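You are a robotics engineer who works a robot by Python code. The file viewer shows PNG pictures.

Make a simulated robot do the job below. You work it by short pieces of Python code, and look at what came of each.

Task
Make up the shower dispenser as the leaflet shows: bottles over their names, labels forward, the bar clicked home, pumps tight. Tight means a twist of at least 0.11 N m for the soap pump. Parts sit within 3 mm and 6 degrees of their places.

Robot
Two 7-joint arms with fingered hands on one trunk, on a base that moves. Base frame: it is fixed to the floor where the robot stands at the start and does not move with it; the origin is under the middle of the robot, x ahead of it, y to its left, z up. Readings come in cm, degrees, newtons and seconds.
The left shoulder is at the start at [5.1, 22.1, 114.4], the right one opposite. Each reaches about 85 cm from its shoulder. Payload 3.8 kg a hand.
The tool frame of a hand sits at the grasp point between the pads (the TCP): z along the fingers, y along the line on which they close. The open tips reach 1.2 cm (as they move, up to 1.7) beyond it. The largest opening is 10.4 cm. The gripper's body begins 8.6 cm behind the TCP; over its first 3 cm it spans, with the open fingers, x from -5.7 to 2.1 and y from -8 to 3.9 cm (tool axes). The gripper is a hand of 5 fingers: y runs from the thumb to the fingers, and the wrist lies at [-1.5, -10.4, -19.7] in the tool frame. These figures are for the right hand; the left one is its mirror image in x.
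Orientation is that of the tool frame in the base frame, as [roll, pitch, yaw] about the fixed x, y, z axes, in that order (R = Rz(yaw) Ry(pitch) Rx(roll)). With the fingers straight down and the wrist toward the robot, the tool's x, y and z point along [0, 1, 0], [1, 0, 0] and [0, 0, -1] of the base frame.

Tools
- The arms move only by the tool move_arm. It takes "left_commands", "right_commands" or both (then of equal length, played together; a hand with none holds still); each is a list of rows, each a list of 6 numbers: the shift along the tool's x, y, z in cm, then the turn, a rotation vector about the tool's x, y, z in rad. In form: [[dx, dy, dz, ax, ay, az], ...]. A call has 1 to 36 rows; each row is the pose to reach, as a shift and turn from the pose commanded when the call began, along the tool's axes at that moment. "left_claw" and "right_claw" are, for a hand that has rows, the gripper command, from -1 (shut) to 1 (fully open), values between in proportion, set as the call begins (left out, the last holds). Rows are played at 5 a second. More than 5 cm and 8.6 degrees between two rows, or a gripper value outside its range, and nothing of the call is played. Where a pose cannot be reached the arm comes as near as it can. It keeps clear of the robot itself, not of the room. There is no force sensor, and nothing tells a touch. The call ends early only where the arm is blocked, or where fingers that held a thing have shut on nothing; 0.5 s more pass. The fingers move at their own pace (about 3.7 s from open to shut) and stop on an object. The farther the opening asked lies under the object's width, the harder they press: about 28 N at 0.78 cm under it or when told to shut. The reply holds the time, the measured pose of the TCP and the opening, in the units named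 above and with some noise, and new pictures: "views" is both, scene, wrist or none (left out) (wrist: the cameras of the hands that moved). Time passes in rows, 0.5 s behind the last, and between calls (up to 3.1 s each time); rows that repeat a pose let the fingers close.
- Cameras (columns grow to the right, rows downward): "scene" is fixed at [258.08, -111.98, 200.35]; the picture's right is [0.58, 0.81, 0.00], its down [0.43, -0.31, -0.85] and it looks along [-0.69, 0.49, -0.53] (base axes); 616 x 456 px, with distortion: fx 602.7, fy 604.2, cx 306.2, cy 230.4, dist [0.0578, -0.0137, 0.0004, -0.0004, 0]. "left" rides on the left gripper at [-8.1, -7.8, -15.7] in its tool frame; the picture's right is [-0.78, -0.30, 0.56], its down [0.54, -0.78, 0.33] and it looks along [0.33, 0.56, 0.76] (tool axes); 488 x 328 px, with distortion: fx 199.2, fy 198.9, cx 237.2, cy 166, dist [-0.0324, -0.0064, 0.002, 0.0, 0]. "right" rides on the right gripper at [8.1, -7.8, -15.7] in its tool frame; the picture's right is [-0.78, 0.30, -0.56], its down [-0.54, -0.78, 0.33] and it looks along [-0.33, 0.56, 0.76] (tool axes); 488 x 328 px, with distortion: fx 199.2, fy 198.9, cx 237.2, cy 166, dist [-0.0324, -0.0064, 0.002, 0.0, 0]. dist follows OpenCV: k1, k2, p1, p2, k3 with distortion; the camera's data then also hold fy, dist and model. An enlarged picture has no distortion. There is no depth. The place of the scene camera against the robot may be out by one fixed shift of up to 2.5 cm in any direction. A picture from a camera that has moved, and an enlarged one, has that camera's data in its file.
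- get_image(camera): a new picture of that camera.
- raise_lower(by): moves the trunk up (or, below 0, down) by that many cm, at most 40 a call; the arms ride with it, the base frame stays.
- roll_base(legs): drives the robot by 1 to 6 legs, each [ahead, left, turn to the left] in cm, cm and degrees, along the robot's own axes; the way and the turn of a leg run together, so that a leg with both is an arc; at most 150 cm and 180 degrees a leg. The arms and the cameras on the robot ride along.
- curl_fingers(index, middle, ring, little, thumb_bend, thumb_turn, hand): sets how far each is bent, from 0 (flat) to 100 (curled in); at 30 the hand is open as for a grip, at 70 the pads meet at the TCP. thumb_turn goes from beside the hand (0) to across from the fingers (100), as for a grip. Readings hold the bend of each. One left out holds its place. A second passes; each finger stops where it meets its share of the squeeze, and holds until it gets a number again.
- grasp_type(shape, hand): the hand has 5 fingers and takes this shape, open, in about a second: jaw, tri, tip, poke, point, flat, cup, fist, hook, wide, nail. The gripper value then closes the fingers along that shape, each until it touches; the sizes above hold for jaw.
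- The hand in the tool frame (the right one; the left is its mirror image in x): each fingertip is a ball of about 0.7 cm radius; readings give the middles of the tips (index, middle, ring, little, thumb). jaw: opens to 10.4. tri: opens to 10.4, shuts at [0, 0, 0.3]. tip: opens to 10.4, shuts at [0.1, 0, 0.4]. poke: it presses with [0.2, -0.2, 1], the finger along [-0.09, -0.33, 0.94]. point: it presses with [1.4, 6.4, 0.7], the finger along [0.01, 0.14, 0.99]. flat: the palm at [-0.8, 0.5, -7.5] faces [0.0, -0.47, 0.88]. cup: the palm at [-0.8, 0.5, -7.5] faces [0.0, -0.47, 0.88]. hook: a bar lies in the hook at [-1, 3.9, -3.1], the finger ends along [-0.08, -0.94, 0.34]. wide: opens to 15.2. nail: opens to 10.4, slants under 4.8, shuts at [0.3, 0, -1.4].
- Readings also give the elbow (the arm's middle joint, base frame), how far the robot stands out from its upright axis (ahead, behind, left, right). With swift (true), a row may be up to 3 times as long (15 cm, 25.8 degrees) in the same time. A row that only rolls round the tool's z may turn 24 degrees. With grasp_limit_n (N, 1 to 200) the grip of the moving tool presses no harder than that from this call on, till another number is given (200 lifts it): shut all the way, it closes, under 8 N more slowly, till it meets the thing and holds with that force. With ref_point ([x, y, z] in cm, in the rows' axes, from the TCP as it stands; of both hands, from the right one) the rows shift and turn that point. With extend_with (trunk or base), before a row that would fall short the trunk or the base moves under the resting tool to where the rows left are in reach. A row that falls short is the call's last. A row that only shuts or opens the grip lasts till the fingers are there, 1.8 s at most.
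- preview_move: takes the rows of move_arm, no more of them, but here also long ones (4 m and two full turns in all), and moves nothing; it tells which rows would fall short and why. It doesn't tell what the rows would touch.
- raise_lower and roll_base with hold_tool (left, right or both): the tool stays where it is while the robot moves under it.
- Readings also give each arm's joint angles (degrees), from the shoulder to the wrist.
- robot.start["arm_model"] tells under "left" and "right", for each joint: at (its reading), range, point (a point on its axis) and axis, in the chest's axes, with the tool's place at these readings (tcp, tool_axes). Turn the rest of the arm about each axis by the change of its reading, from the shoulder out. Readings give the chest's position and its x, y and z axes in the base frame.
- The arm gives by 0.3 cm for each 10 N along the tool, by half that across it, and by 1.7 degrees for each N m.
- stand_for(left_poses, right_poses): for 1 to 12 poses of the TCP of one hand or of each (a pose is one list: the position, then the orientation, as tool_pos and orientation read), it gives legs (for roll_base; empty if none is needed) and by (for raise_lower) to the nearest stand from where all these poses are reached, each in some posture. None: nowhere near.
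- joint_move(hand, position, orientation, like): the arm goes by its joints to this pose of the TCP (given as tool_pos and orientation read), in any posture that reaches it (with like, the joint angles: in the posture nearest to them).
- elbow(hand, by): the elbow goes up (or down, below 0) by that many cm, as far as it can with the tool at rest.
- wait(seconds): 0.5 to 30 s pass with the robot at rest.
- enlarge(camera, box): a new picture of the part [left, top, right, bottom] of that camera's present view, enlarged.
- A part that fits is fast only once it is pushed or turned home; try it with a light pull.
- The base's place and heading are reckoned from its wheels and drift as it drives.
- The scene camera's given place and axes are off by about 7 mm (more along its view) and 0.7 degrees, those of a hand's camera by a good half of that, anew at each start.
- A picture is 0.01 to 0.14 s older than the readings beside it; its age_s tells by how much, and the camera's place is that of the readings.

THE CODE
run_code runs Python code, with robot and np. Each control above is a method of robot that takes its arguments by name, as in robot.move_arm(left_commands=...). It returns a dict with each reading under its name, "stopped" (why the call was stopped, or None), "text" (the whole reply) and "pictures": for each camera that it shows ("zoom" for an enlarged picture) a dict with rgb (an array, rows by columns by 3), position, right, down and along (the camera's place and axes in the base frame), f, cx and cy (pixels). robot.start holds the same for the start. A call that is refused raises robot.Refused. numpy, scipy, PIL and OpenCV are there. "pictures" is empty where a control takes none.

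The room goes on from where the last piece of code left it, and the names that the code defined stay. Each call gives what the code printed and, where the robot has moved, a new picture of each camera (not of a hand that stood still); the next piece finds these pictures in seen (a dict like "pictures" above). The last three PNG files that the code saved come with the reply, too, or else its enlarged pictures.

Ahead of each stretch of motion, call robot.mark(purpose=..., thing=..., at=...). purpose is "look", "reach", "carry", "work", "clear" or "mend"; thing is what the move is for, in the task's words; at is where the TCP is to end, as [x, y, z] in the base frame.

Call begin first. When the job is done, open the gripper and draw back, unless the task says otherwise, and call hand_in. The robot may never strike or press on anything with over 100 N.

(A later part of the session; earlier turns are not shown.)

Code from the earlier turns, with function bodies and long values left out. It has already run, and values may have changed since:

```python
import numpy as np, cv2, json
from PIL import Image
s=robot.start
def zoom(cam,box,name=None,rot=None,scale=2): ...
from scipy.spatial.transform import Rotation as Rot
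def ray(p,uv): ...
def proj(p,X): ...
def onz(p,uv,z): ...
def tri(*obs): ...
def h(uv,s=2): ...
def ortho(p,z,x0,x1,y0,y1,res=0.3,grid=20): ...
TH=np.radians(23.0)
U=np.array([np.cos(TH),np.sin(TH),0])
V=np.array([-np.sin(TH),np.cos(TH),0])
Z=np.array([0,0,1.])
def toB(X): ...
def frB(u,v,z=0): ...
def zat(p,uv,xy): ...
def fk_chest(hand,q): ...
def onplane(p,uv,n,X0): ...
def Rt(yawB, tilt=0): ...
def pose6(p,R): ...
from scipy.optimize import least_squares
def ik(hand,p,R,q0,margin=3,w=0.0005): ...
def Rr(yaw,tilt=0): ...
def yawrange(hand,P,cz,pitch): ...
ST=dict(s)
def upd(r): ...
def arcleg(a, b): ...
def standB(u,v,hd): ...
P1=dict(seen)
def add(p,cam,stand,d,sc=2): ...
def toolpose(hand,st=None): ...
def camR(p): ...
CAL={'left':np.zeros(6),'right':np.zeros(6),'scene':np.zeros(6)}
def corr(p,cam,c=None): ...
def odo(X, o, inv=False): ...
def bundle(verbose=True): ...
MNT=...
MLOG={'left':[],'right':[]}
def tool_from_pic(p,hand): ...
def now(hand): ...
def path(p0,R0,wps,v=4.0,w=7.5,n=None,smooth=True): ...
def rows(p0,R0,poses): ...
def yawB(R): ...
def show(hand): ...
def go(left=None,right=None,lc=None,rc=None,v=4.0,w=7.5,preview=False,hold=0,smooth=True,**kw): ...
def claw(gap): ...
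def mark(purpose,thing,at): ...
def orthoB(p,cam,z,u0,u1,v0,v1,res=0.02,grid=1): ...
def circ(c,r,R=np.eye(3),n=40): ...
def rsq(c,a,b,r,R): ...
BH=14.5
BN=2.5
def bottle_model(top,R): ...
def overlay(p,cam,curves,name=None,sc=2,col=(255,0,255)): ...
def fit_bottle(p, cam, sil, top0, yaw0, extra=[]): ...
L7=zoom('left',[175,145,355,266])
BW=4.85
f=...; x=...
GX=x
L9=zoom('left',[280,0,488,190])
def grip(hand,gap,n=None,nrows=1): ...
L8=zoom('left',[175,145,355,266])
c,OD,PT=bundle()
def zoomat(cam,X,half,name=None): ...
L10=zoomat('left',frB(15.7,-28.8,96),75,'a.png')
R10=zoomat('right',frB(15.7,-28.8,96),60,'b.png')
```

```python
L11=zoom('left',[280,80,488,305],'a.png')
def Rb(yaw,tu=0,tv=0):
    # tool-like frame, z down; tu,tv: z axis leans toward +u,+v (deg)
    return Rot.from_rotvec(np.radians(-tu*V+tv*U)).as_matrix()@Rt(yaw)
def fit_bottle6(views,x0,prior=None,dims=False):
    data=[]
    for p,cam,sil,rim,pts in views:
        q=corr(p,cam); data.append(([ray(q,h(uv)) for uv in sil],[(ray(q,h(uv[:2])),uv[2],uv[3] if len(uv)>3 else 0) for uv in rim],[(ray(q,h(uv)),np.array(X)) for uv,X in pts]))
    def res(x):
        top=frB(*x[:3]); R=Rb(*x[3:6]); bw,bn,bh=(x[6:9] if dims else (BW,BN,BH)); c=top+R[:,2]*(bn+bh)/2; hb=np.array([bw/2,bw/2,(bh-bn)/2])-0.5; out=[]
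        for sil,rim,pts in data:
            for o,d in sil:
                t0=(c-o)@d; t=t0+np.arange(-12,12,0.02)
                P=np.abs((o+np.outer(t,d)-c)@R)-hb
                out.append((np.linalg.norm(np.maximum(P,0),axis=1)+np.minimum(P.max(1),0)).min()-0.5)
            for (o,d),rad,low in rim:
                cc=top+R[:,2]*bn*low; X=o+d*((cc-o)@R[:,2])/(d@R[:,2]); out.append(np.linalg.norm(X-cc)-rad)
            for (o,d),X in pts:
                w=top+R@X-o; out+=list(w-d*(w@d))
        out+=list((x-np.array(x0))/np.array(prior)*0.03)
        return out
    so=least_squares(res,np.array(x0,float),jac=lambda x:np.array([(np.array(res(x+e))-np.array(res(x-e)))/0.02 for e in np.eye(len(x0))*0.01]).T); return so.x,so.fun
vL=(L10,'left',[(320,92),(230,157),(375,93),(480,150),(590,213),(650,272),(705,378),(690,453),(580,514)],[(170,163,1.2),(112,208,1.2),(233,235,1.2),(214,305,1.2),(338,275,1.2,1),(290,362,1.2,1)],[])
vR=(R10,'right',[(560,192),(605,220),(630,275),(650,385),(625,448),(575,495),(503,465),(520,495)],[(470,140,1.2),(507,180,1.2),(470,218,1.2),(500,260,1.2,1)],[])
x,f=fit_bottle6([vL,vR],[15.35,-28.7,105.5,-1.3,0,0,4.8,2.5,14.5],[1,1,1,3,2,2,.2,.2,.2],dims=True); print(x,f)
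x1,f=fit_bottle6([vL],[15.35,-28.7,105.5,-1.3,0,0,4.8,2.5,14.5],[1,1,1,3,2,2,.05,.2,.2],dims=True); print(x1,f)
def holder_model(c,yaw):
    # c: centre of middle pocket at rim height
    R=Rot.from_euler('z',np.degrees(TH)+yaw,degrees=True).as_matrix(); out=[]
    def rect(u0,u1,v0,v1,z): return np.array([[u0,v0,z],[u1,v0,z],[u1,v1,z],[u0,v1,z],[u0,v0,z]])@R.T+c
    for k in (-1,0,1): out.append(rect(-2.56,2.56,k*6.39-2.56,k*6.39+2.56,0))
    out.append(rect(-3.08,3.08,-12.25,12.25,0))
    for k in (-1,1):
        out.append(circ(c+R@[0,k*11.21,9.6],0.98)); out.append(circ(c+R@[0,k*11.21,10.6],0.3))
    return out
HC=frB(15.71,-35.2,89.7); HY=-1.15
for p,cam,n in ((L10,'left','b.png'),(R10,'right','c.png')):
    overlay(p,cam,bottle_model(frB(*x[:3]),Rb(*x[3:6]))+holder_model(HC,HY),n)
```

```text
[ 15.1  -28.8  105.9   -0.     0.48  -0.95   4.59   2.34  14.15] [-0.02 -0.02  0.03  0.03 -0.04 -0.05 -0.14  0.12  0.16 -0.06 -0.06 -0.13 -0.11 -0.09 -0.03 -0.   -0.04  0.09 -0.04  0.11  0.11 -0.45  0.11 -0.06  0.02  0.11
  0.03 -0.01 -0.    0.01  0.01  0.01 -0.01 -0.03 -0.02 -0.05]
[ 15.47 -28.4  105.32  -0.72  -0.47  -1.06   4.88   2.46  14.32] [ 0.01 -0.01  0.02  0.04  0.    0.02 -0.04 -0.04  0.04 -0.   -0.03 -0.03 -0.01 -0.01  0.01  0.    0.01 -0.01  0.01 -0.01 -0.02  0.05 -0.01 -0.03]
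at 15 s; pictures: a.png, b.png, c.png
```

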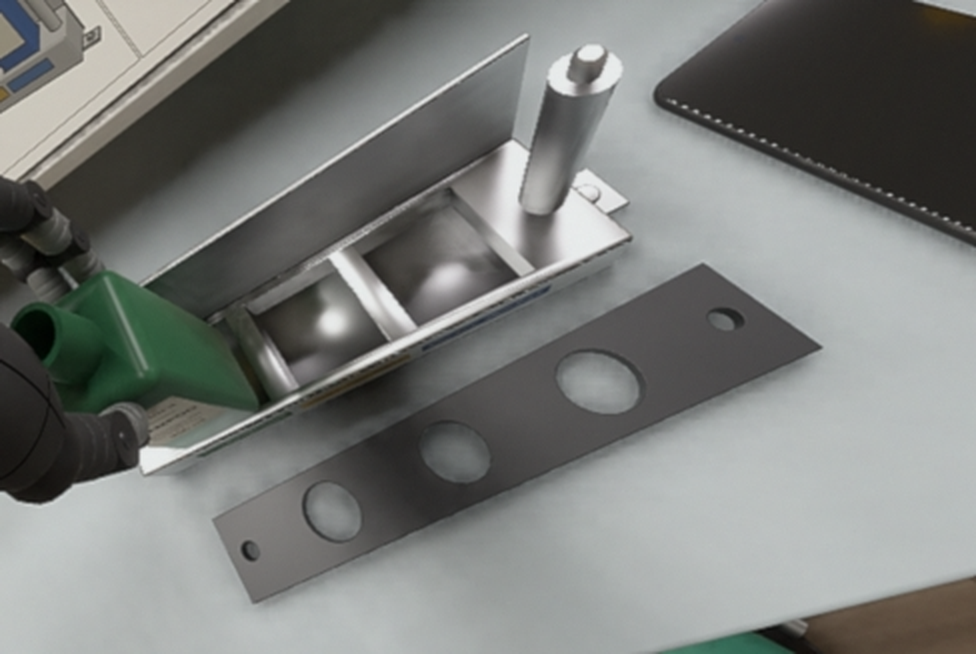

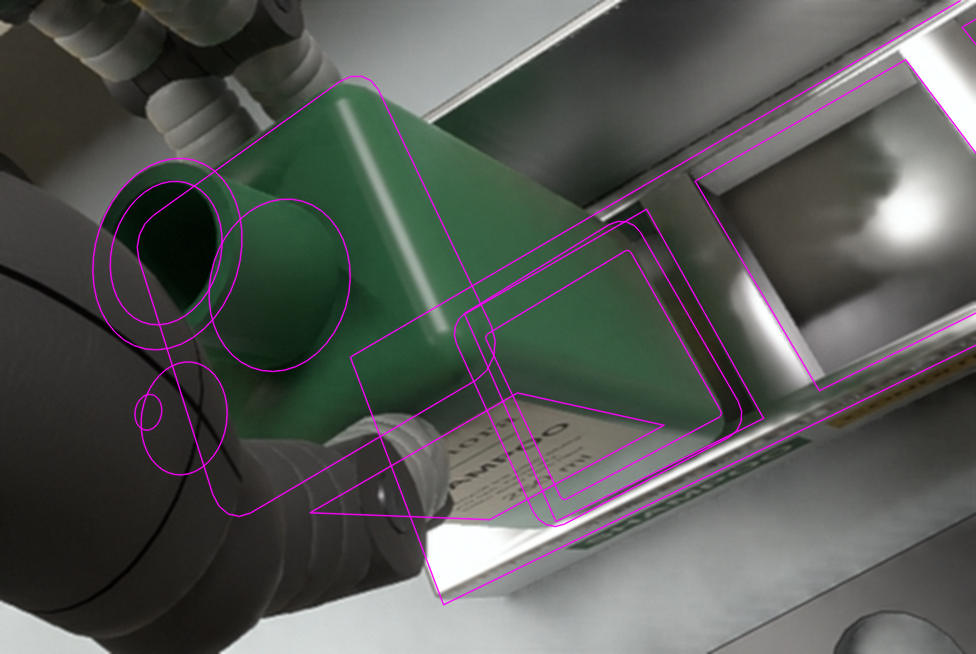

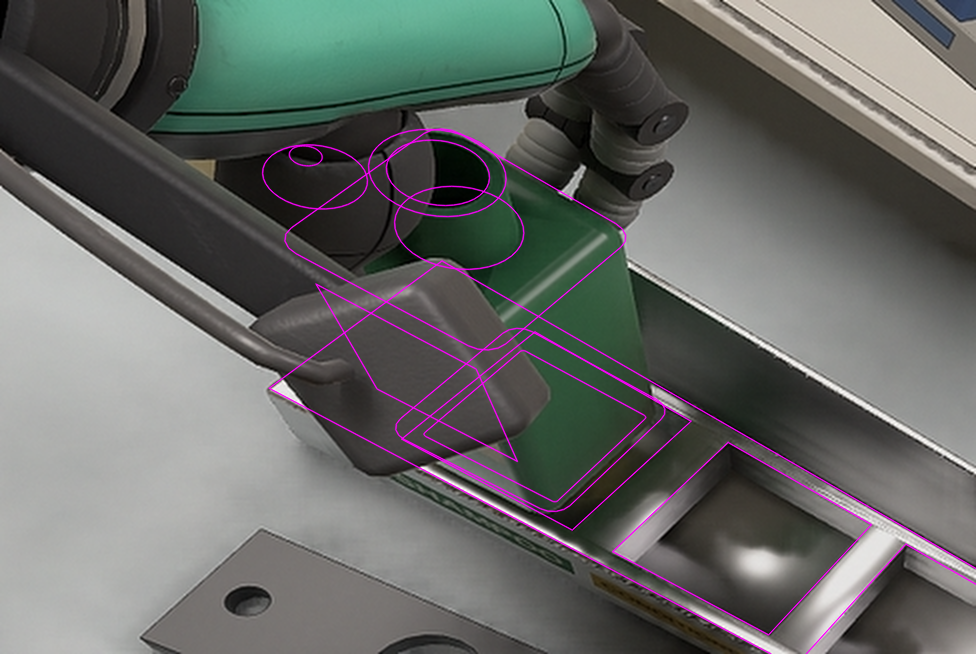

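```python
add(L11,'left',1,dict(pinR=(592,53),postR=(584,72),hFR=(633,238),hBR=(513,138),backR=(527,36),bFL=(213,520),bNL=(252,603),bFR=(703,263),bNR=(823,347),h1=(251,550),h2=(333,511),h3=(457,452),h4=(601,382),h5=(726,319),p3BR=(449,186),p3FR=(535,269),p3FL=(417,327),p3BL=(353,245)))
add(L10,'left',1,dict(hFL=(438,596),p2FL=(824,375),p2BL=(689,173)))
c,OD,PT=bundle(); CAL.update(c)
for n in ('pinL','pinR','postL','postR','hFL','hFR','hBL','hBR','yTop','h1','h5'): print(n,toB(odo(PT[n],OD[1])))
vR=(R10,'right',[(560,192),(605,220),(630,275),(650,385),(625,448),(575,495),(500,495)],[(470,140,1.2),(507,180,1.2),(470,218,1.2),(500,260,1.2,1)],[])
x,f=fit_bottle6([vL,vR],[15.35,-28.7,105.5,-1.3,0,0,4.8,2.5,14.5],[1,1,1,3,2,2,.2,.2,.2],dims=True); print(x,f)
x1,f=fit_bottle6([vL],[15.35,-28.7,105.5,-1.3,0,0,4.8,2.5,14.5],[1,1,1,3,2,2,.05,.2,.2],dims=True); print(x1,f)
for y in (x,x1): print('bottom',toB(frB(*y[:3])+Rb(*y[3:6])[:,2]*y[8]))
HC=np.mean([odo(PT[n],OD[1]) for n in ('hFL','hFR','hBL','hBR')],0); print(toB(HC))
BW,BN,BH=x[6:9]
for p,cam,n in ((L10,'left','b.png'),(R10,'right','c.png')):
    overlay(p,cam,bottle_model(frB(*x[:3]),Rb(*x[3:6]))+holder_model(HC,HY),n)
```

```text
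cal {'left': array([-0.21, -0.19,  0.01,  0.13, -0.08,  0.53]), 'right': array([-0.18,  0.26,  0.21,  0.23, -0.17, -0.23])} odo {0: array([0., 0., 0.]), 1: array([ 0.2 ,  0.02, -0.24])} rms 1.0655512171354904
sd [0.07 0.06 0.13 0.1  0.11 0.1  0.08 0.08 0.15 0.15 0.12 0.1 ]
pinL [ 15.94 -24.04 100.39]
pinR [ 15.57 -46.46 100.3 ]
postL [ 15.93 -24.07  99.43]
postR [ 15.6  -46.45  99.35]
hFL [ 12.87 -22.93  89.8 ]
hFR [ 12.41 -47.44  89.76]
hBL [ 19.01 -23.06  89.77]
hBR [ 18.66 -47.58  89.76]
yTop [ 21.18 -15.83 100.71]
h1 [  7.68 -25.93  87.23]
h5 [  8.64 -48.24  87.27]
[ 15.23 -28.65 105.57  -0.76   0.09  -0.36   4.82   2.43  14.68] [ 0.01 -0.03 -0.02  0.02  0.02 -0.02 -0.07 -0.07  0.03 -0.04 -0.02 -0.12 -0.07 -0.07 -0.01 -0.01 -0.03  0.04 -0.    0.01  0.05  0.04 -0.04  0.05  0.13  0.03
 -0.    0.    0.    0.01  0.   -0.01  0.   -0.01  0.03]
[ 15.38 -28.46 105.36  -0.52  -0.41  -1.07   4.88   2.46  14.31] [ 0.01 -0.01  0.02  0.04  0.    0.02 -0.04 -0.04  0.04 -0.   -0.03 -0.03 -0.   -0.01  0.01  0.    0.01 -0.    0.01 -0.01 -0.02  0.05 -0.01 -0.03]
bottom [ 15.26 -28.75  90.89]
bottom [ 15.27 -28.73  91.06]
[ 15.74 -35.25  89.77]
at 15 s; pictures: b.png, c.png
```

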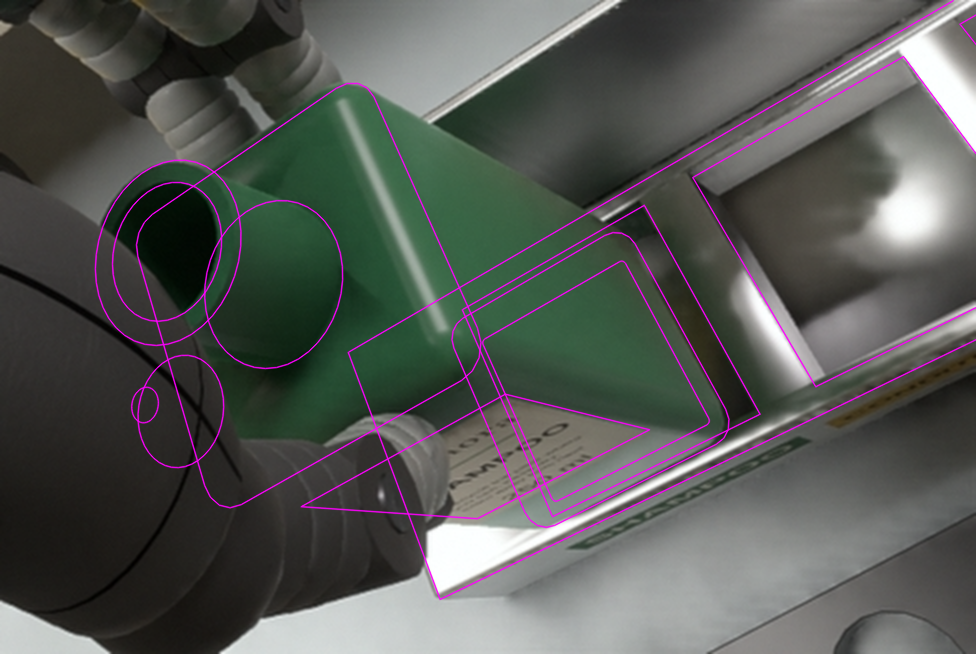

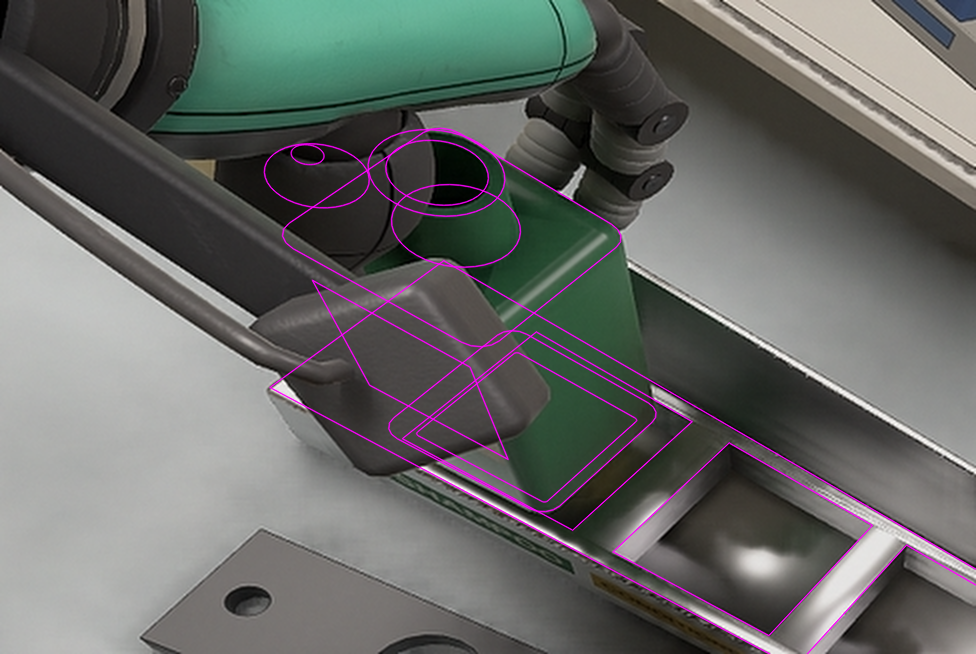

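```python
BW,BN,BH=4.83,2.45,14.45; HY=-1.0
def rel(hand,steps,c=None,**kw):
    # steps: (du,dv,dz[,dyaw ccw from above[,tu,tv]]) from the present commanded pose
    p,R=now(hand); ps=[]
    for st in steps:
        st=list(st)+[0]*(6-len(st))
        ps.append((p+st[0]*U+st[1]*V+st[2]*Z,Rot.from_rotvec(np.radians(-st[4]*V+st[5]*U)).as_matrix()@Rot.from_euler('z',st[3],degrees=True).as_matrix()@R))
    a={hand+'_commands':rows(p,R,ps)}
    if c is not None: a[hand+'_claw']=float(c)
    r=upd(robot.move_arm(**a,**kw)); show(hand); return r
mark('carry','shampoo bottle',frB(16.08,-28.84,98.9))
r=rel('left',[(0.55,-0.1,-z) for z in (0.3,0.7,1.3,2.0,2.7,3.2,3.45)])
L10=zoomat('left',frB(15.7,-28.8,94),75)
R10=zoomat('right',frB(15.7,-28.8,94),60)
for p,cam,n in ((L10,'left','b.png'),(R10,'right','c.png')):
    overlay(p,cam,bottle_model(frB(15.85,-28.86,102.0),Rt(-1))[:4],n)
```

```text
left B [ 16.1  -28.99  98.84] yaw -1.3 zax [-0.15 -0.07] read [ 15.88 -29.03  98.84] gap 4.45 q [62.7, 22.1, -72.6, 101.8, 29.4, -87.6, 69.7] elb [ -6.33   3.22 114.15]
at 17 s; pictures: scene, left, b.png, c.png
```

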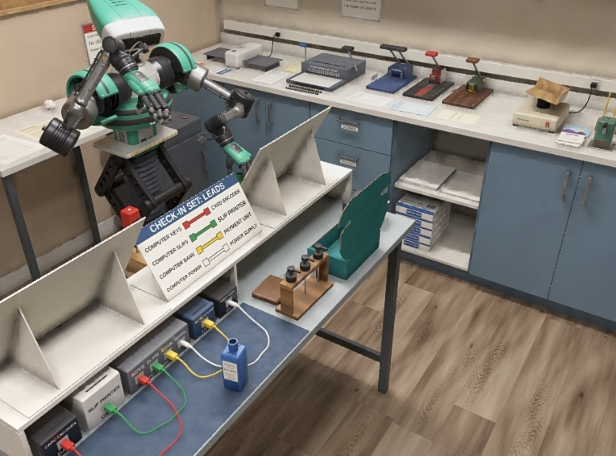

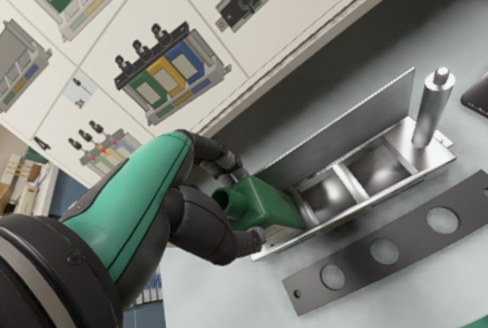

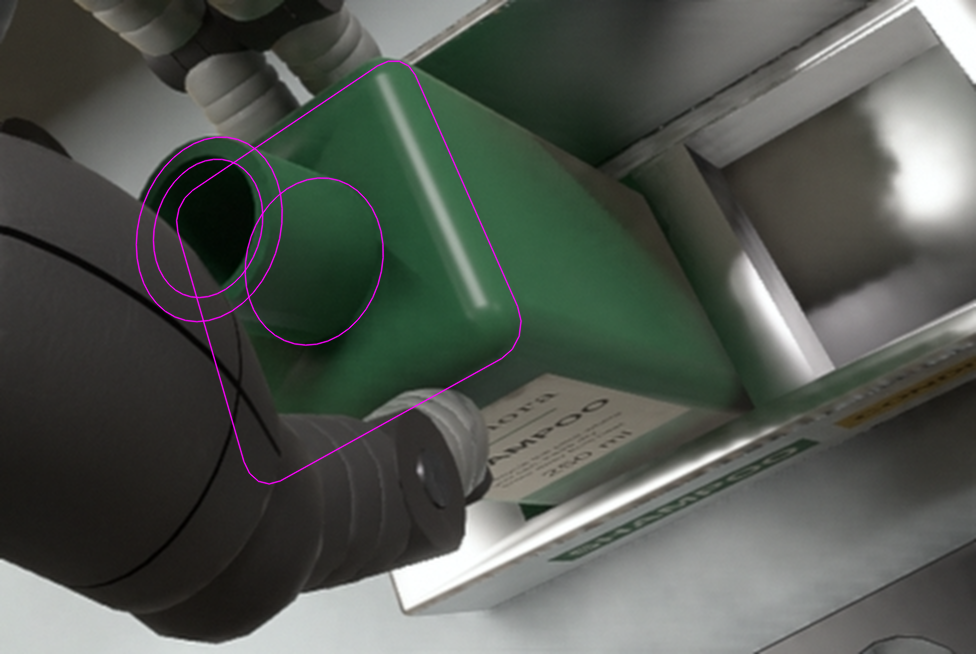

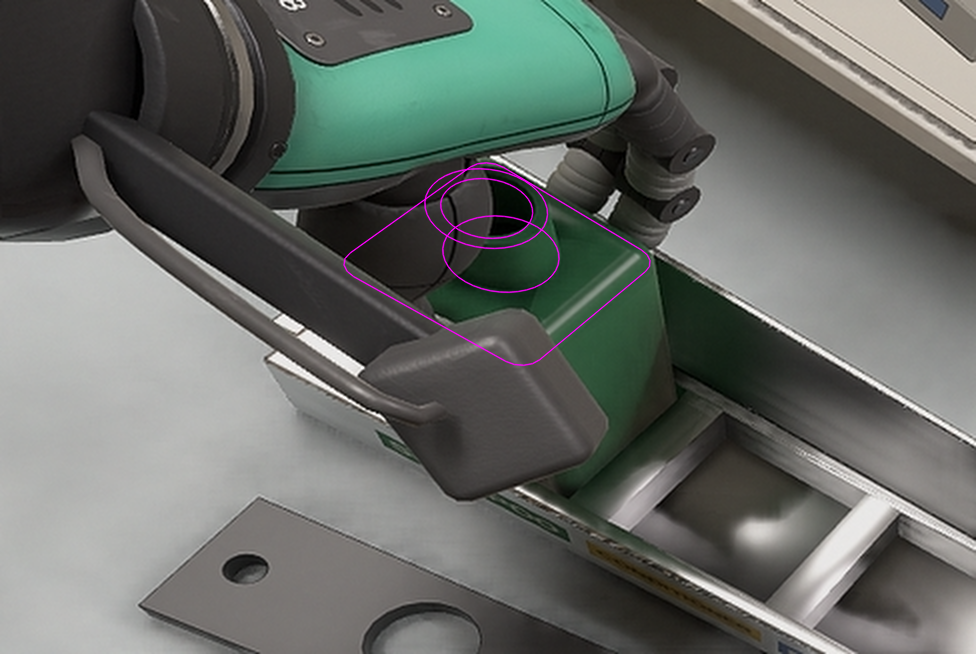

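```python
def show(hand):
    pic=robot.get_image(camera=hand)['pictures'][hand]; pr,Rr_=toolpose(hand)
    C=Rot.from_matrix(camR(pic)).as_matrix()
    MLOG[hand].append(np.r_[C.T@(pr-pic['position']),Rot.from_matrix(Rr_.T@C).as_rotvec(degrees=True)])
    if len(MLOG[hand])>=3:
        m=np.median(MLOG[hand],0); M=Rot.from_rotvec(m[3:],degrees=True).as_matrix(); MNT[hand]=(-M@m[:3],M)
    p,R=tool_from_pic(pic,hand)
    print(hand,'B',toB(p),'yaw %.1f'%yawB(R),'zax',np.array([R[:,2]@U,R[:,2]@V])*57.3,'read',toB(pr),'gap',ST[hand+'_finger_gap'],'q',ST[hand+'_joint angles'],'elb',toB(ST[hand+'_elbow']))
show('left')
mark('clear','shampoo bottle',frB(15.9,-29,105))
r=grip('left',7.2)
L12=zoomat('left',frB(15.7,-28.8,94),75)
overlay(L12,'left',bottle_model(frB(15.85,-28.86,102.0),Rt(-1))[:4],'a.png')
mark('reach','conditioner bottle',frB(21.18,-15.83,97.6))
r=go(left=[(frB(15.9,-29,106),Rt(0)),(frB(20.8,-16.5,106),Rt(13)),(frB(21.1,-15.83,102.5),Rt(13.5))],v=3)
L13=zoomat('left',frB(21.2,-15.8,96),75)
overlay(L13,'left',bottle_model(odo(PT['yTop'],OD[1]),Rt(13.5)),'b.png');print(np.array(MLOG['left']),MNT['left'][0])
```

```text
left B [ 16.1  -28.99  98.84] yaw -1.3 zax [-0.15 -0.07] read [ 15.88 -29.03  98.84] gap 4.45 q [62.7, 22.1, -72.6, 101.8, 29.4, -87.6, 69.7] elb [ -6.33   3.22 114.15]
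left B [ 16.12 -28.97  98.87] yaw -1.3 zax [-0.08 -0.08] read [ 15.9  -29.02  98.88] gap 7.17 q [62.7, 22.1, -72.6, 101.8, 29.4, -87.7, 69.7] elb [ -6.33   3.22 114.15]
[[-0.94, 4.19, 0.38], [0.8, 4.24, 0.39], [2.51, -0.59, -5.63], [3.63, -0.81, -6.28], [-0.05, -4.38, 0.3]] [43.0, 43.0, 96.0, 97.0, 42.0, 99.0] 18.8
left joints allow a turn about the tool's z of [160.0, -120.0]
left joints allow a turn about the tool's z of [160.0, -120.0]
left B [ 20.93 -15.77 102.48] yaw 13.4 zax [0.38 0.32] read [ 21.06 -15.86 102.51] gap 7.17 q [63.0, 35.3, -63.2, 102.3, 33.1, -90.3, 68.3] elb [ -8.45   9.14 115.94]
[[   0.32    3.62   18.86  -38.6   -38.32 -143.64]
 [   0.31    3.61   18.85  -38.61  -38.27 -143.69]
 [   0.36    3.46   18.85  -38.5   -38.55 -143.55]] [ -7.99  -7.54 -15.74]
at 21 s; pictures: scene, left, a.png, b.png
```

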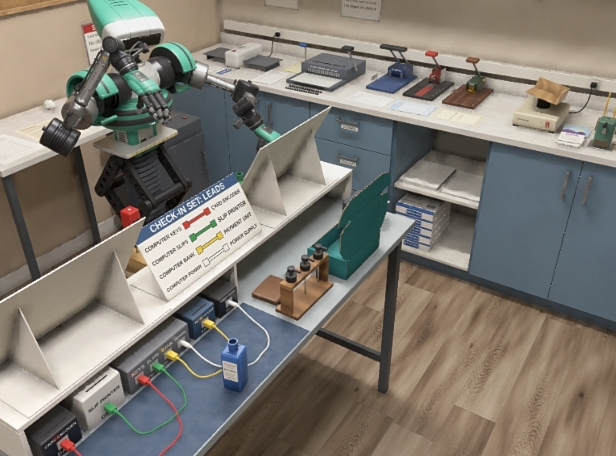

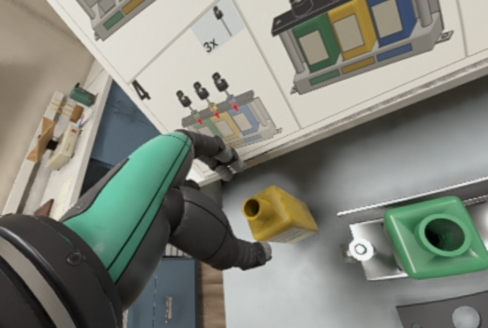

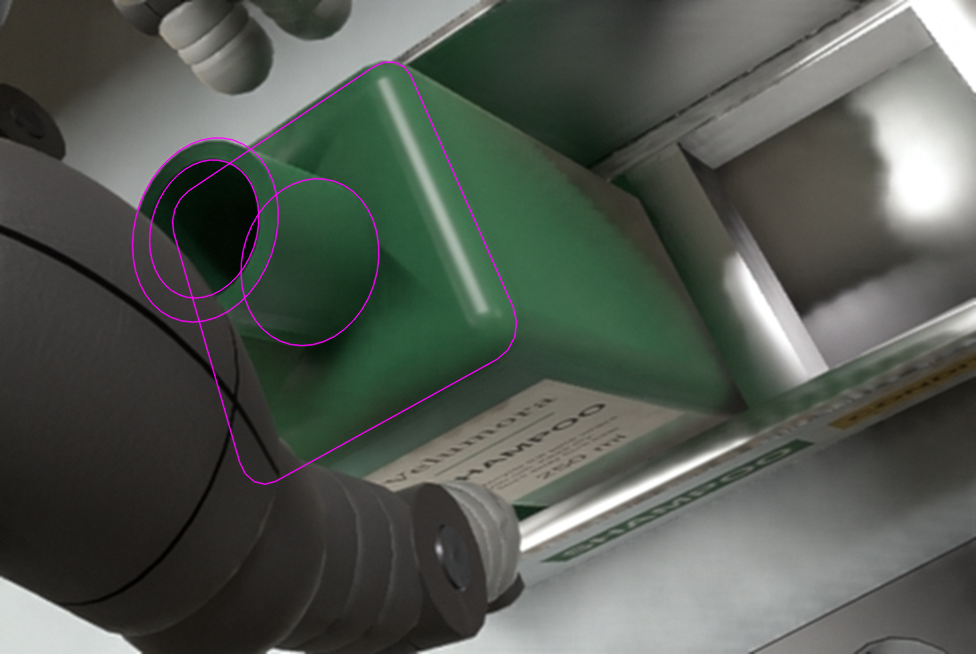

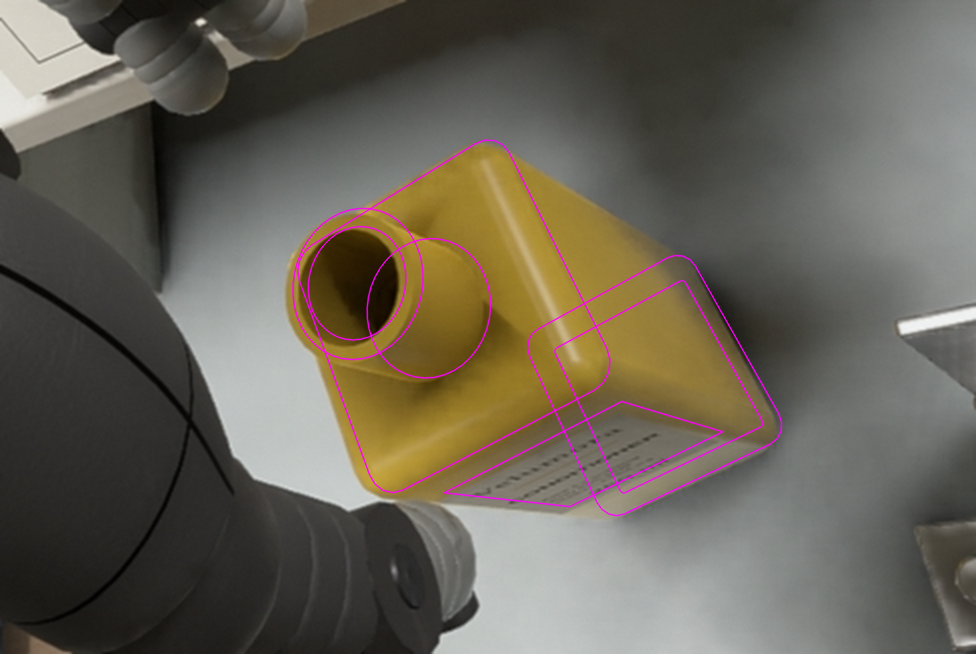

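```python
MNT={'left':(np.array([-8.07,-7.76,-15.72]),Rot.from_rotvec([-38.68,-38.44,-143.6],degrees=True).as_matrix()),
     'right':(np.array([8.07,-7.76,-15.72]),Rot.from_rotvec([-38.68,38.44,143.6],degrees=True).as_matrix())}
def show(hand):
    p,R=now(hand); pr,Rr_=toolpose(hand)
    print(hand,'B',toB(p),'yaw %.1f'%yawB(R),'zax',np.array([R[:,2]@U,R[:,2]@V])*57.3,'| read',toB(pr),'%.1f'%yawB(Rr_),np.array([Rr_[:,2]@U,Rr_[:,2]@V])*57.3,'gap',ST[hand+'_finger_gap'],'q',ST[hand+'_joint angles'],'elb',toB(ST[hand+'_elbow']))
mark('reach','conditioner bottle',frB(21.18,-15.78,97.65))
r=go(left=[(frB(21.1,-15.75,97.65),Rt(13.5))],v=2.2,lc=claw(6.7))
r=grip('left',0,12)
L13=zoomat('left',frB(21.2,-15.8,94),75)
overlay(L13,'left',bottle_model(odo(PT['yTop'],OD[1]),Rt(13.5)),'b.png');
```

```text
left joints allow a turn about the tool's z of [150.0, -120.0]
left B [ 20.94 -15.85  97.78] yaw 13.3 zax [-0.1  -0.06] | read [ 20.98 -15.93  97.84] 13.5 [-0.22  0.05] gap 6.72 q [60.0, 35.5, -66.5, 100.4, 30.4, -85.3, 70.6] elb [ -9.22   9.39 114.48]
left B [ 20.94 -15.83  97.76] yaw 13.3 zax [-0.11 -0.04] | read [ 20.98 -15.91  97.83] 13.5 [-0.22  0.05] gap 4.37 q [60.0, 35.5, -66.5, 100.4, 30.4, -85.3, 70.6] elb [ -9.22   9.39 114.48]
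[[-0.92, 2.78, 0.39], [0.9, 2.91, 0.24], [2.49, -0.66, -5.95], [3.7, -0.8, -6.58], [0.04, -3.17, 0.38]] [53.0, 54.0, 98.0, 99.0, 53.0, 100.0] 24.2
left joints allow a turn about the tool's z of [150.0, -120.0]
at 24 s; pictures: scene, left, b.png
```

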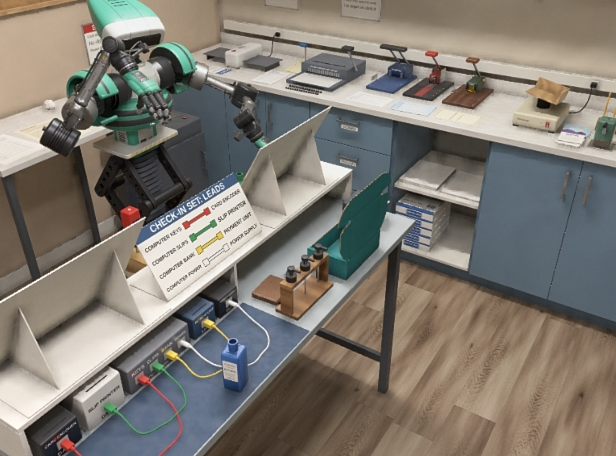

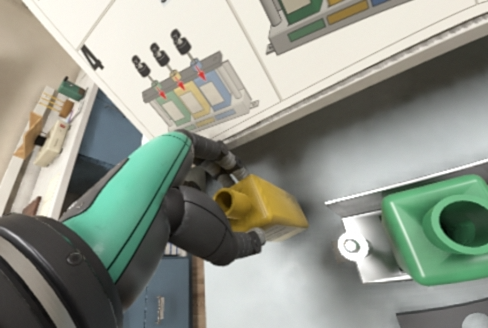

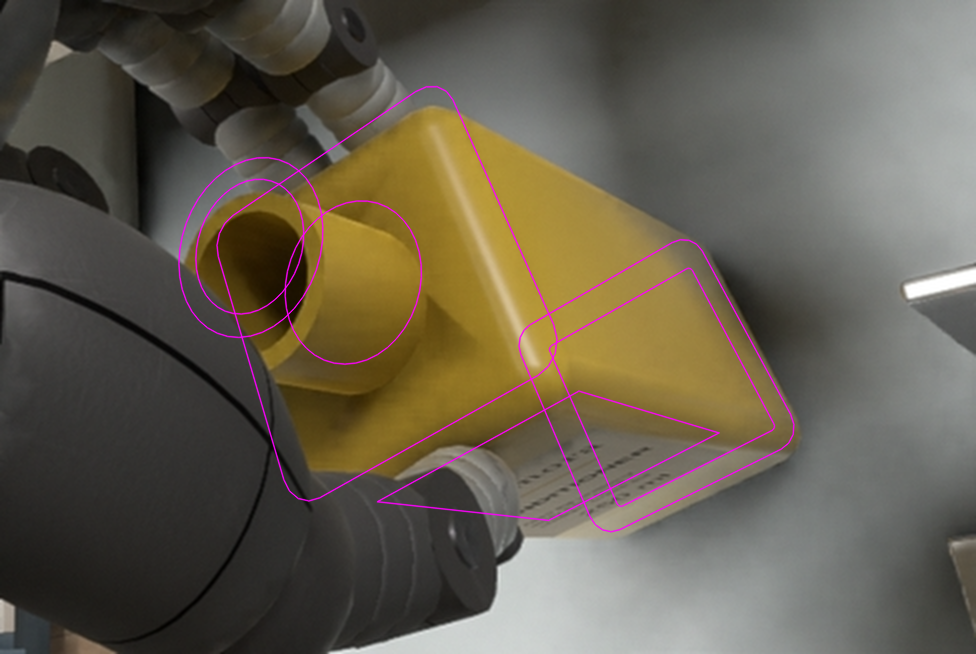

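```python
mark('carry','conditioner bottle',frB(15.74,-35.25,99))
r=go(left=[(frB(20.2,-15.8,100.5),Rt(13)),(frB(8.5,-17.5,103.5),Rt(5)),(frB(8.0,-32,103.5),Rt(0)),(frB(10.5,-35.5,103.2),Rt(-1)),(frB(15.5,-35.3,102.4),Rt(-1))],v=3.5)
L10=zoomat('left',frB(15.7,-35.2,96),75,'a.png')
R10=zoomat('right',frB(15.7,-35.2,96),60,'b.png')
```

```text
left joints allow a turn about the tool's z of [140.0, -80.0]
left B [ 15.57 -35.49 102.39] yaw -0.5 zax [-0.35 -0.18] | read [ 15.45 -35.54 102.37] -0.5 [-0.3 -0.2] gap 4.36 q [67.5, 9.8, -72.3, 94.2, 30.4, -93.6, 71.8] elb [ -4.27  -2.88 115.83]
at 27 s; pictures: scene, left, a.png, b.png
```

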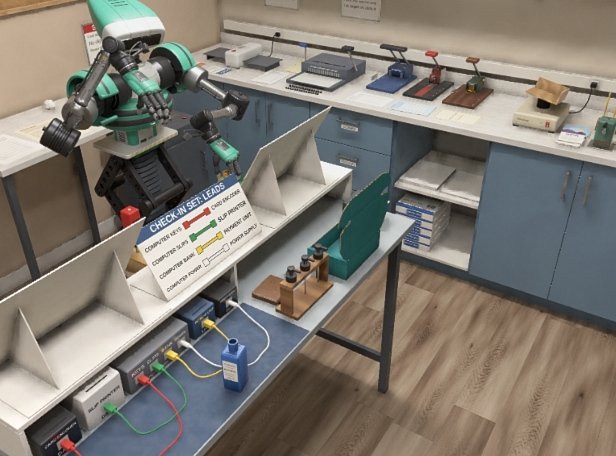

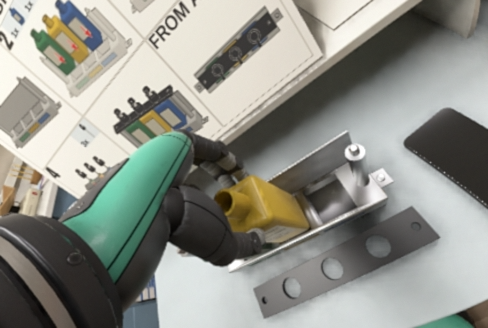

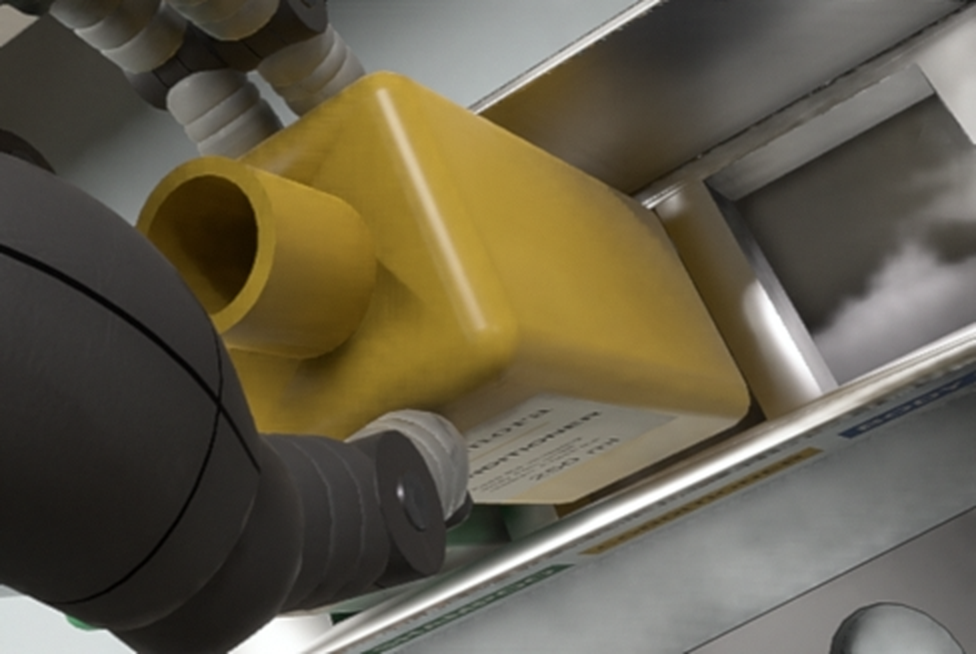

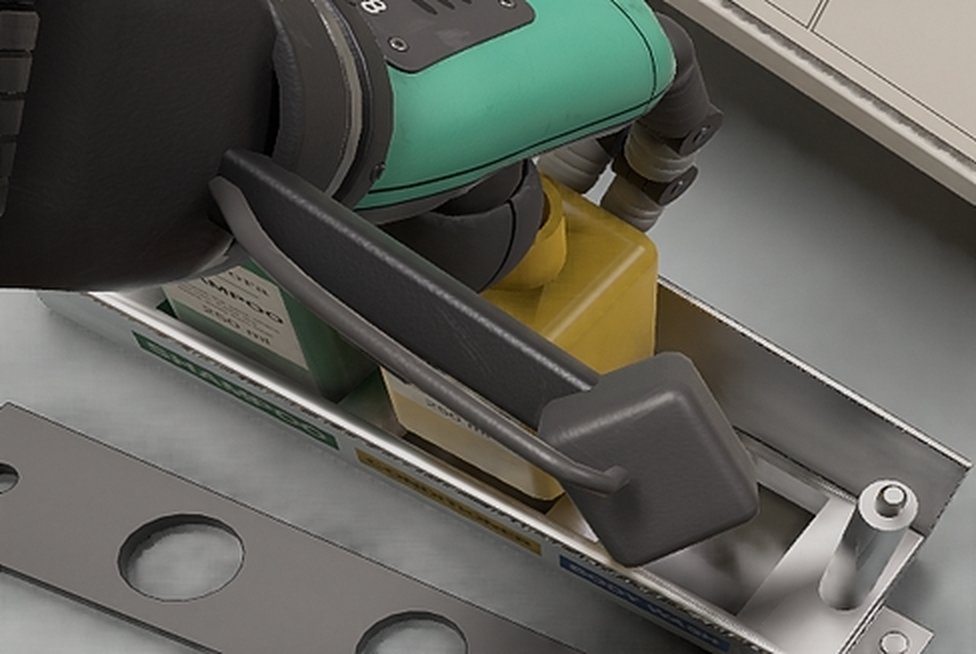

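```python
vL=(L10,'left',[(355,80),(255,147),(410,79),(520,138),(640,203),(680,260),(735,362),(715,435),(610,488)],[(210,156,1.2),(147,203,1.2),(276,230,1.2),(252,303,1.2),(376,270,1.2,1),(325,356,1.2,1)],[])
vR=(R10,'right',[(590,199),(635,227),(658,280),(656,340),(420,439),(515,490),(388,395)],[(564,215,1.2),(555,279,1.2,1)],[])
x,f=fit_bottle6([vL,vR],[15.35,-35.3,105.5,-1,0,0],[1,1,1,3,2,2]); print(x,f)
x1,f=fit_bottle6([vL],[15.35,-35.3,105.4,-1,0,0],[1,1,1,3,2,2]); print(x1,f)
for y in (x,x1): print('bottom',toB(frB(*y[:3])+Rb(*y[3:6])[:,2]*BH))
print([toB(onz(corr(L10,'left'),h(uv),89.77)) for uv in [(703,179),(838,387),(916,63)]])
for p,cam,n in ((L10,'left','b.png'),(R10,'right','c.png')):
    overlay(p,cam,bottle_model(frB(*x[:3]),Rb(*x[3:6]))+holder_model(HC,HY),n)
```

```text
[ 15.18 -35.62 105.61  -0.83   0.86  -0.58] [-0.02 -0.03 -0.04 -0.01  0.02 -0.04 -0.04 -0.01  0.03 -0.09 -0.08 -0.04 -0.03 -0.05  0.05  0.08  0.06  0.09  0.13  0.01  0.03  0.05  0.02  0.03 -0.01 -0.01
  0.    0.    0.01 -0.01]
[ 15.19 -35.53 105.53  -0.89   0.93  -0.83] [ 0.01  0.01  0.02  0.03  0.04 -0.03 -0.03 -0.    0.03 -0.03 -0.06 -0.01 -0.04 -0.02  0.02 -0.   -0.01  0.    0.    0.01 -0.01]
bottom [ 15.4  -35.77  91.16]
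bottom [ 15.42 -35.74  91.08]
[array([ 18.25, -39.13,  89.77]), array([ 13.07, -39.35,  89.77]), array([ 18.12, -44.26,  89.77])]
at 27 s; pictures: b.png, c.png
```

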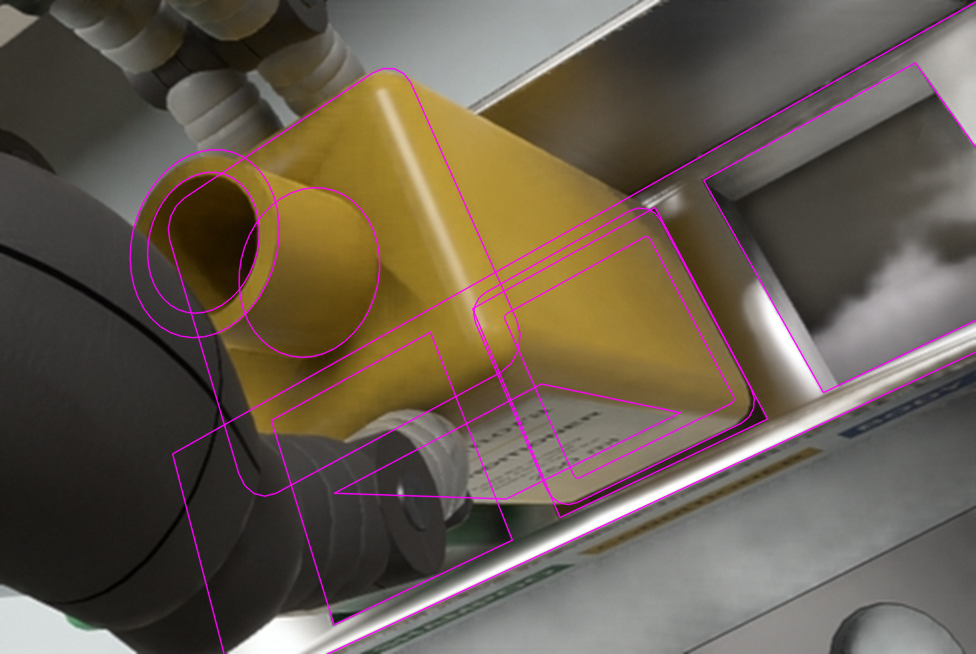

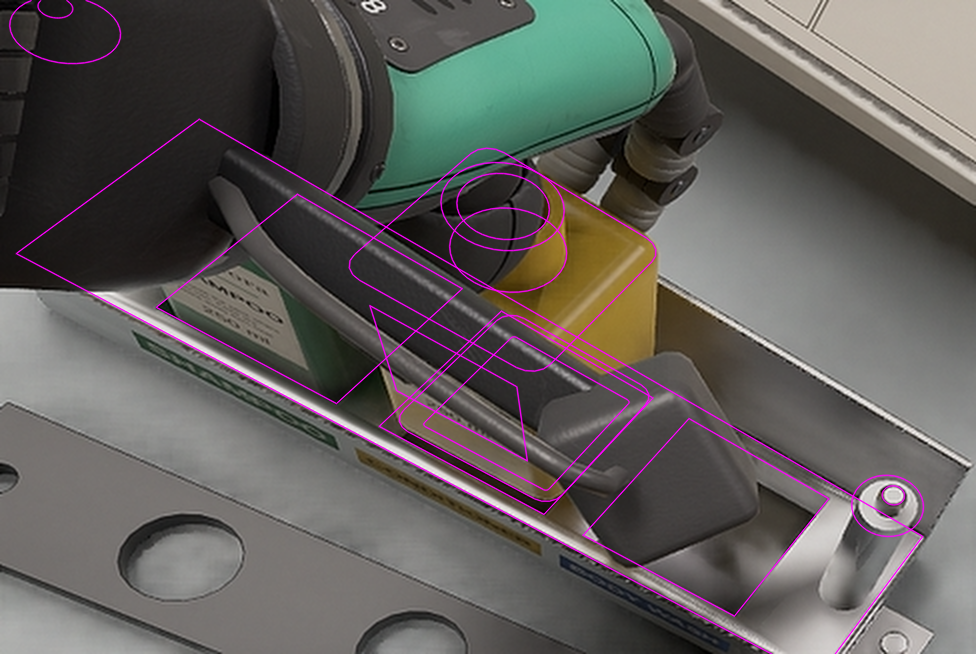

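```python
mark('carry','conditioner bottle',frB(16.05,-35.15,98.8))
r=rel('left',[(0.5,0.36,-z,0,-0.9,0.6) for z in (0.3,0.8,1.4,2.1,2.8,3.3,3.58)])
L10=zoomat('left',frB(15.7,-35.2,94),75)
R10=zoomat('right',frB(15.7,-35.2,94),60)
for p,cam,n in ((L10,'left','b.png'),(R10,'right','c.png')):
    overlay(p,cam,bottle_model(frB(15.74,-35.25,102.0),Rt(-1))[:4],n)
Image.fromarray(np.hstack([orthoB(P1['left'],'left',0,-100,260,-150,160,0.6,20),orthoB(P1['right'],'right',0,-100,260,-250,60,0.6,20)])).save('a.png')
```

```text
left B [ 16.   -35.03  99.14] yaw -0.9 zax [-0.49  0.3 ] | read [ 16.01 -35.18  99.23] -1.0 [-0.49  0.41] gap 4.42 q [64.9, 10.3, -74.0, 92.0, 28.1, -89.9, 71.3] elb [ -5.07  -2.74 114.42]
at 29 s; pictures: scene, left, b.png, c.png, a.png
```

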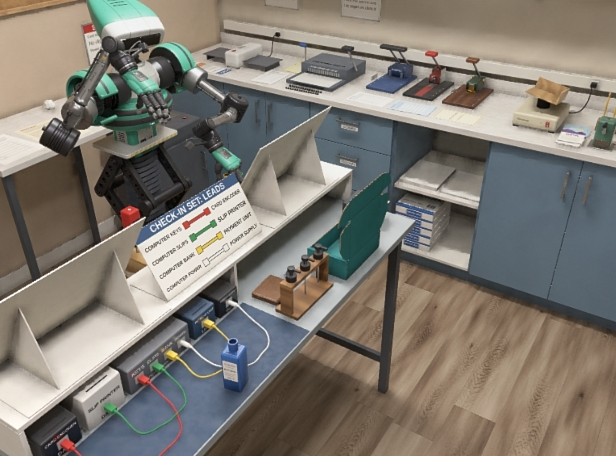

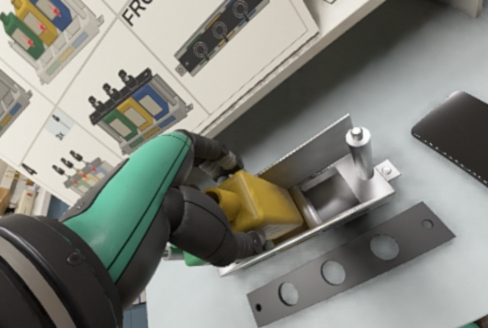

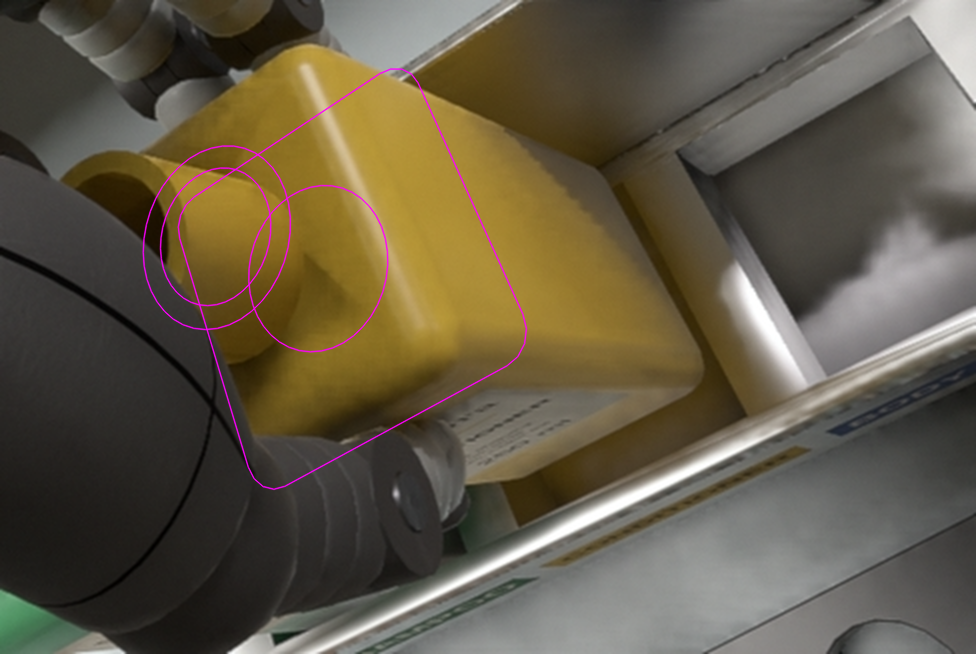

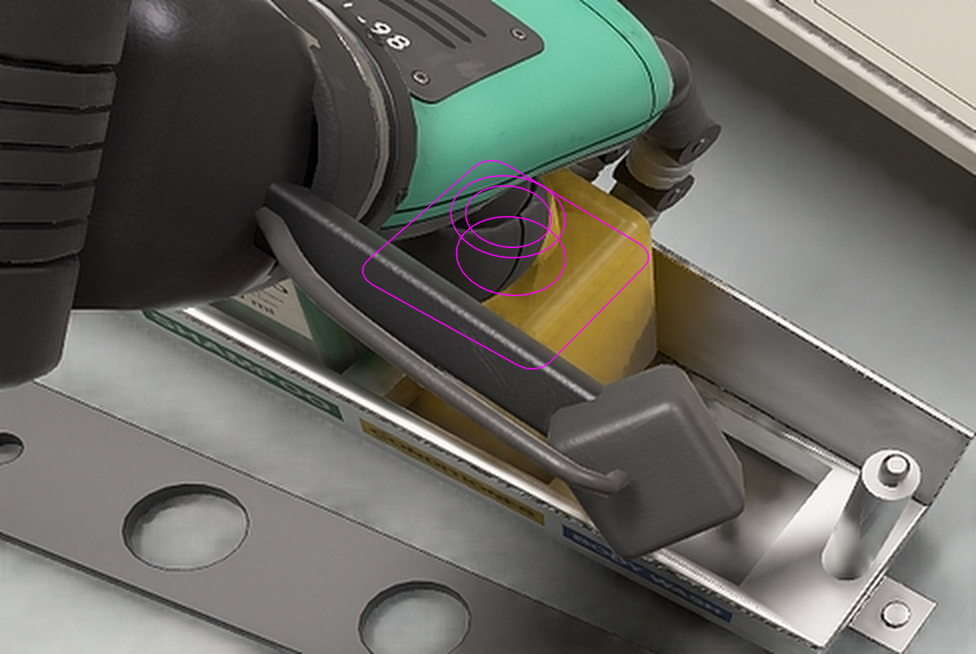

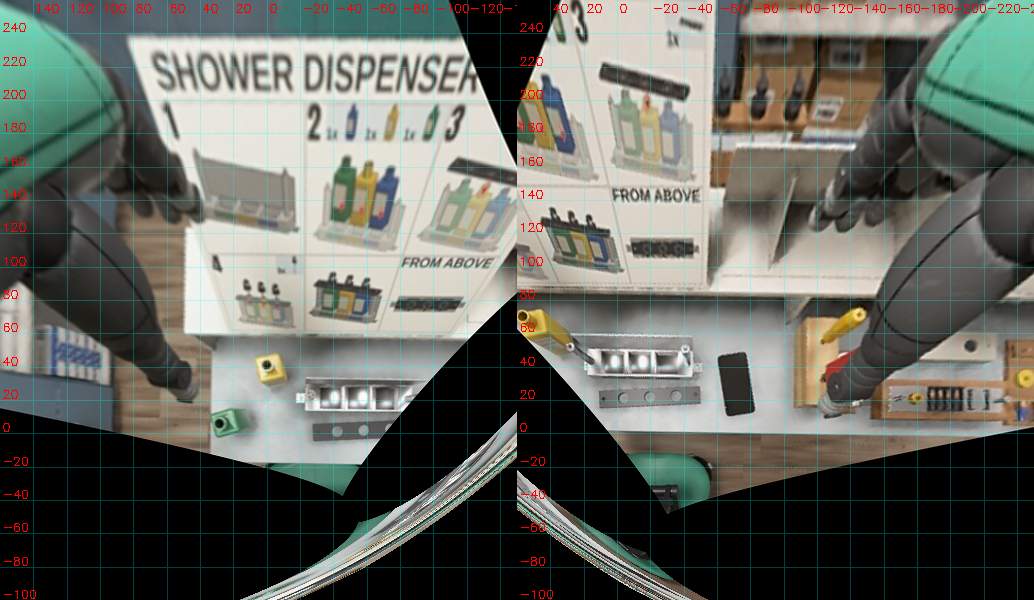

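```python
vL=(L10,'left',[(275,57),(170,137),(335,51),(450,102),(580,159),(630,222),(685,322),(665,405),(560,460)],[(110,150,1.2),(70,172,1.2),(183,225,1.2),(290,315,1.2,1),(245,361,1.2,1)],[])
vR=(R10,'right',[(590,181),(635,208),(654,270),(657,335)],[],[])
x,f=fit_bottle6([vL,vR],[15.7,-35.2,104.25,-1,0,0],[1,1,.1,3,3,3]); print(x,f)
x1,f=fit_bottle6([vL],[15.7,-35.2,104.25,-1,0,0],[1,1,.1,3,3,3]); print(x1,f)
for y in (x,x1): print('bottom',toB(frB(*y[:3])+Rb(*y[3:6])[:,2]*BH))
print([toB(onz(corr(L10,'left'),h(uv),89.77)) for uv in [(677,153),(825,377),(909,17),(748,417),(518,526),(622,180)]])
for p,cam,n in ((L10,'left','b.png'),(R10,'right','c.png')):
    overlay(p,cam,bottle_model(frB(*x[:3]),Rb(*x[3:6]))+holder_model(HC,HY),n)
Image.fromarray(orthoB(L10,'left',89.77,11,20,-45,-30,0.015)).save('a.png')
```

```text
[ 15.2  -35.09 104.15  -0.32   4.78  -0.7 ] [-0.05 -0.11 -0.02 -0.03 -0.04 -0.09 -0.12  0.08  0.08 -0.06 -0.09 -0.06 -0.02  0.04  0.12  0.11  0.25  0.21 -0.01  0.   -0.03  0.01  0.05 -0.01]
[ 15.14 -35.06 104.18  -1.05   4.77  -0.55] [ 0.01 -0.07  0.04  0.04  0.05 -0.03 -0.03 -0.    0.03  0.   -0.05 -0.03 -0.04 -0.02 -0.02  0.   -0.02 -0.    0.05 -0.01]
bottom [ 16.41 -35.27  89.75]
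bottom [ 16.34 -35.2   89.78]
[array([ 18.14, -39.02,  89.77]), array([ 13.07, -39.24,  89.77]), array([ 18.08, -44.11,  89.77]), array([ 13.06, -37.65,  89.77]), array([ 13.21, -32.53,  89.77]), array([ 18.25, -37.76,  89.77])]
at 29 s; pictures: b.png, c.png, a.png
```

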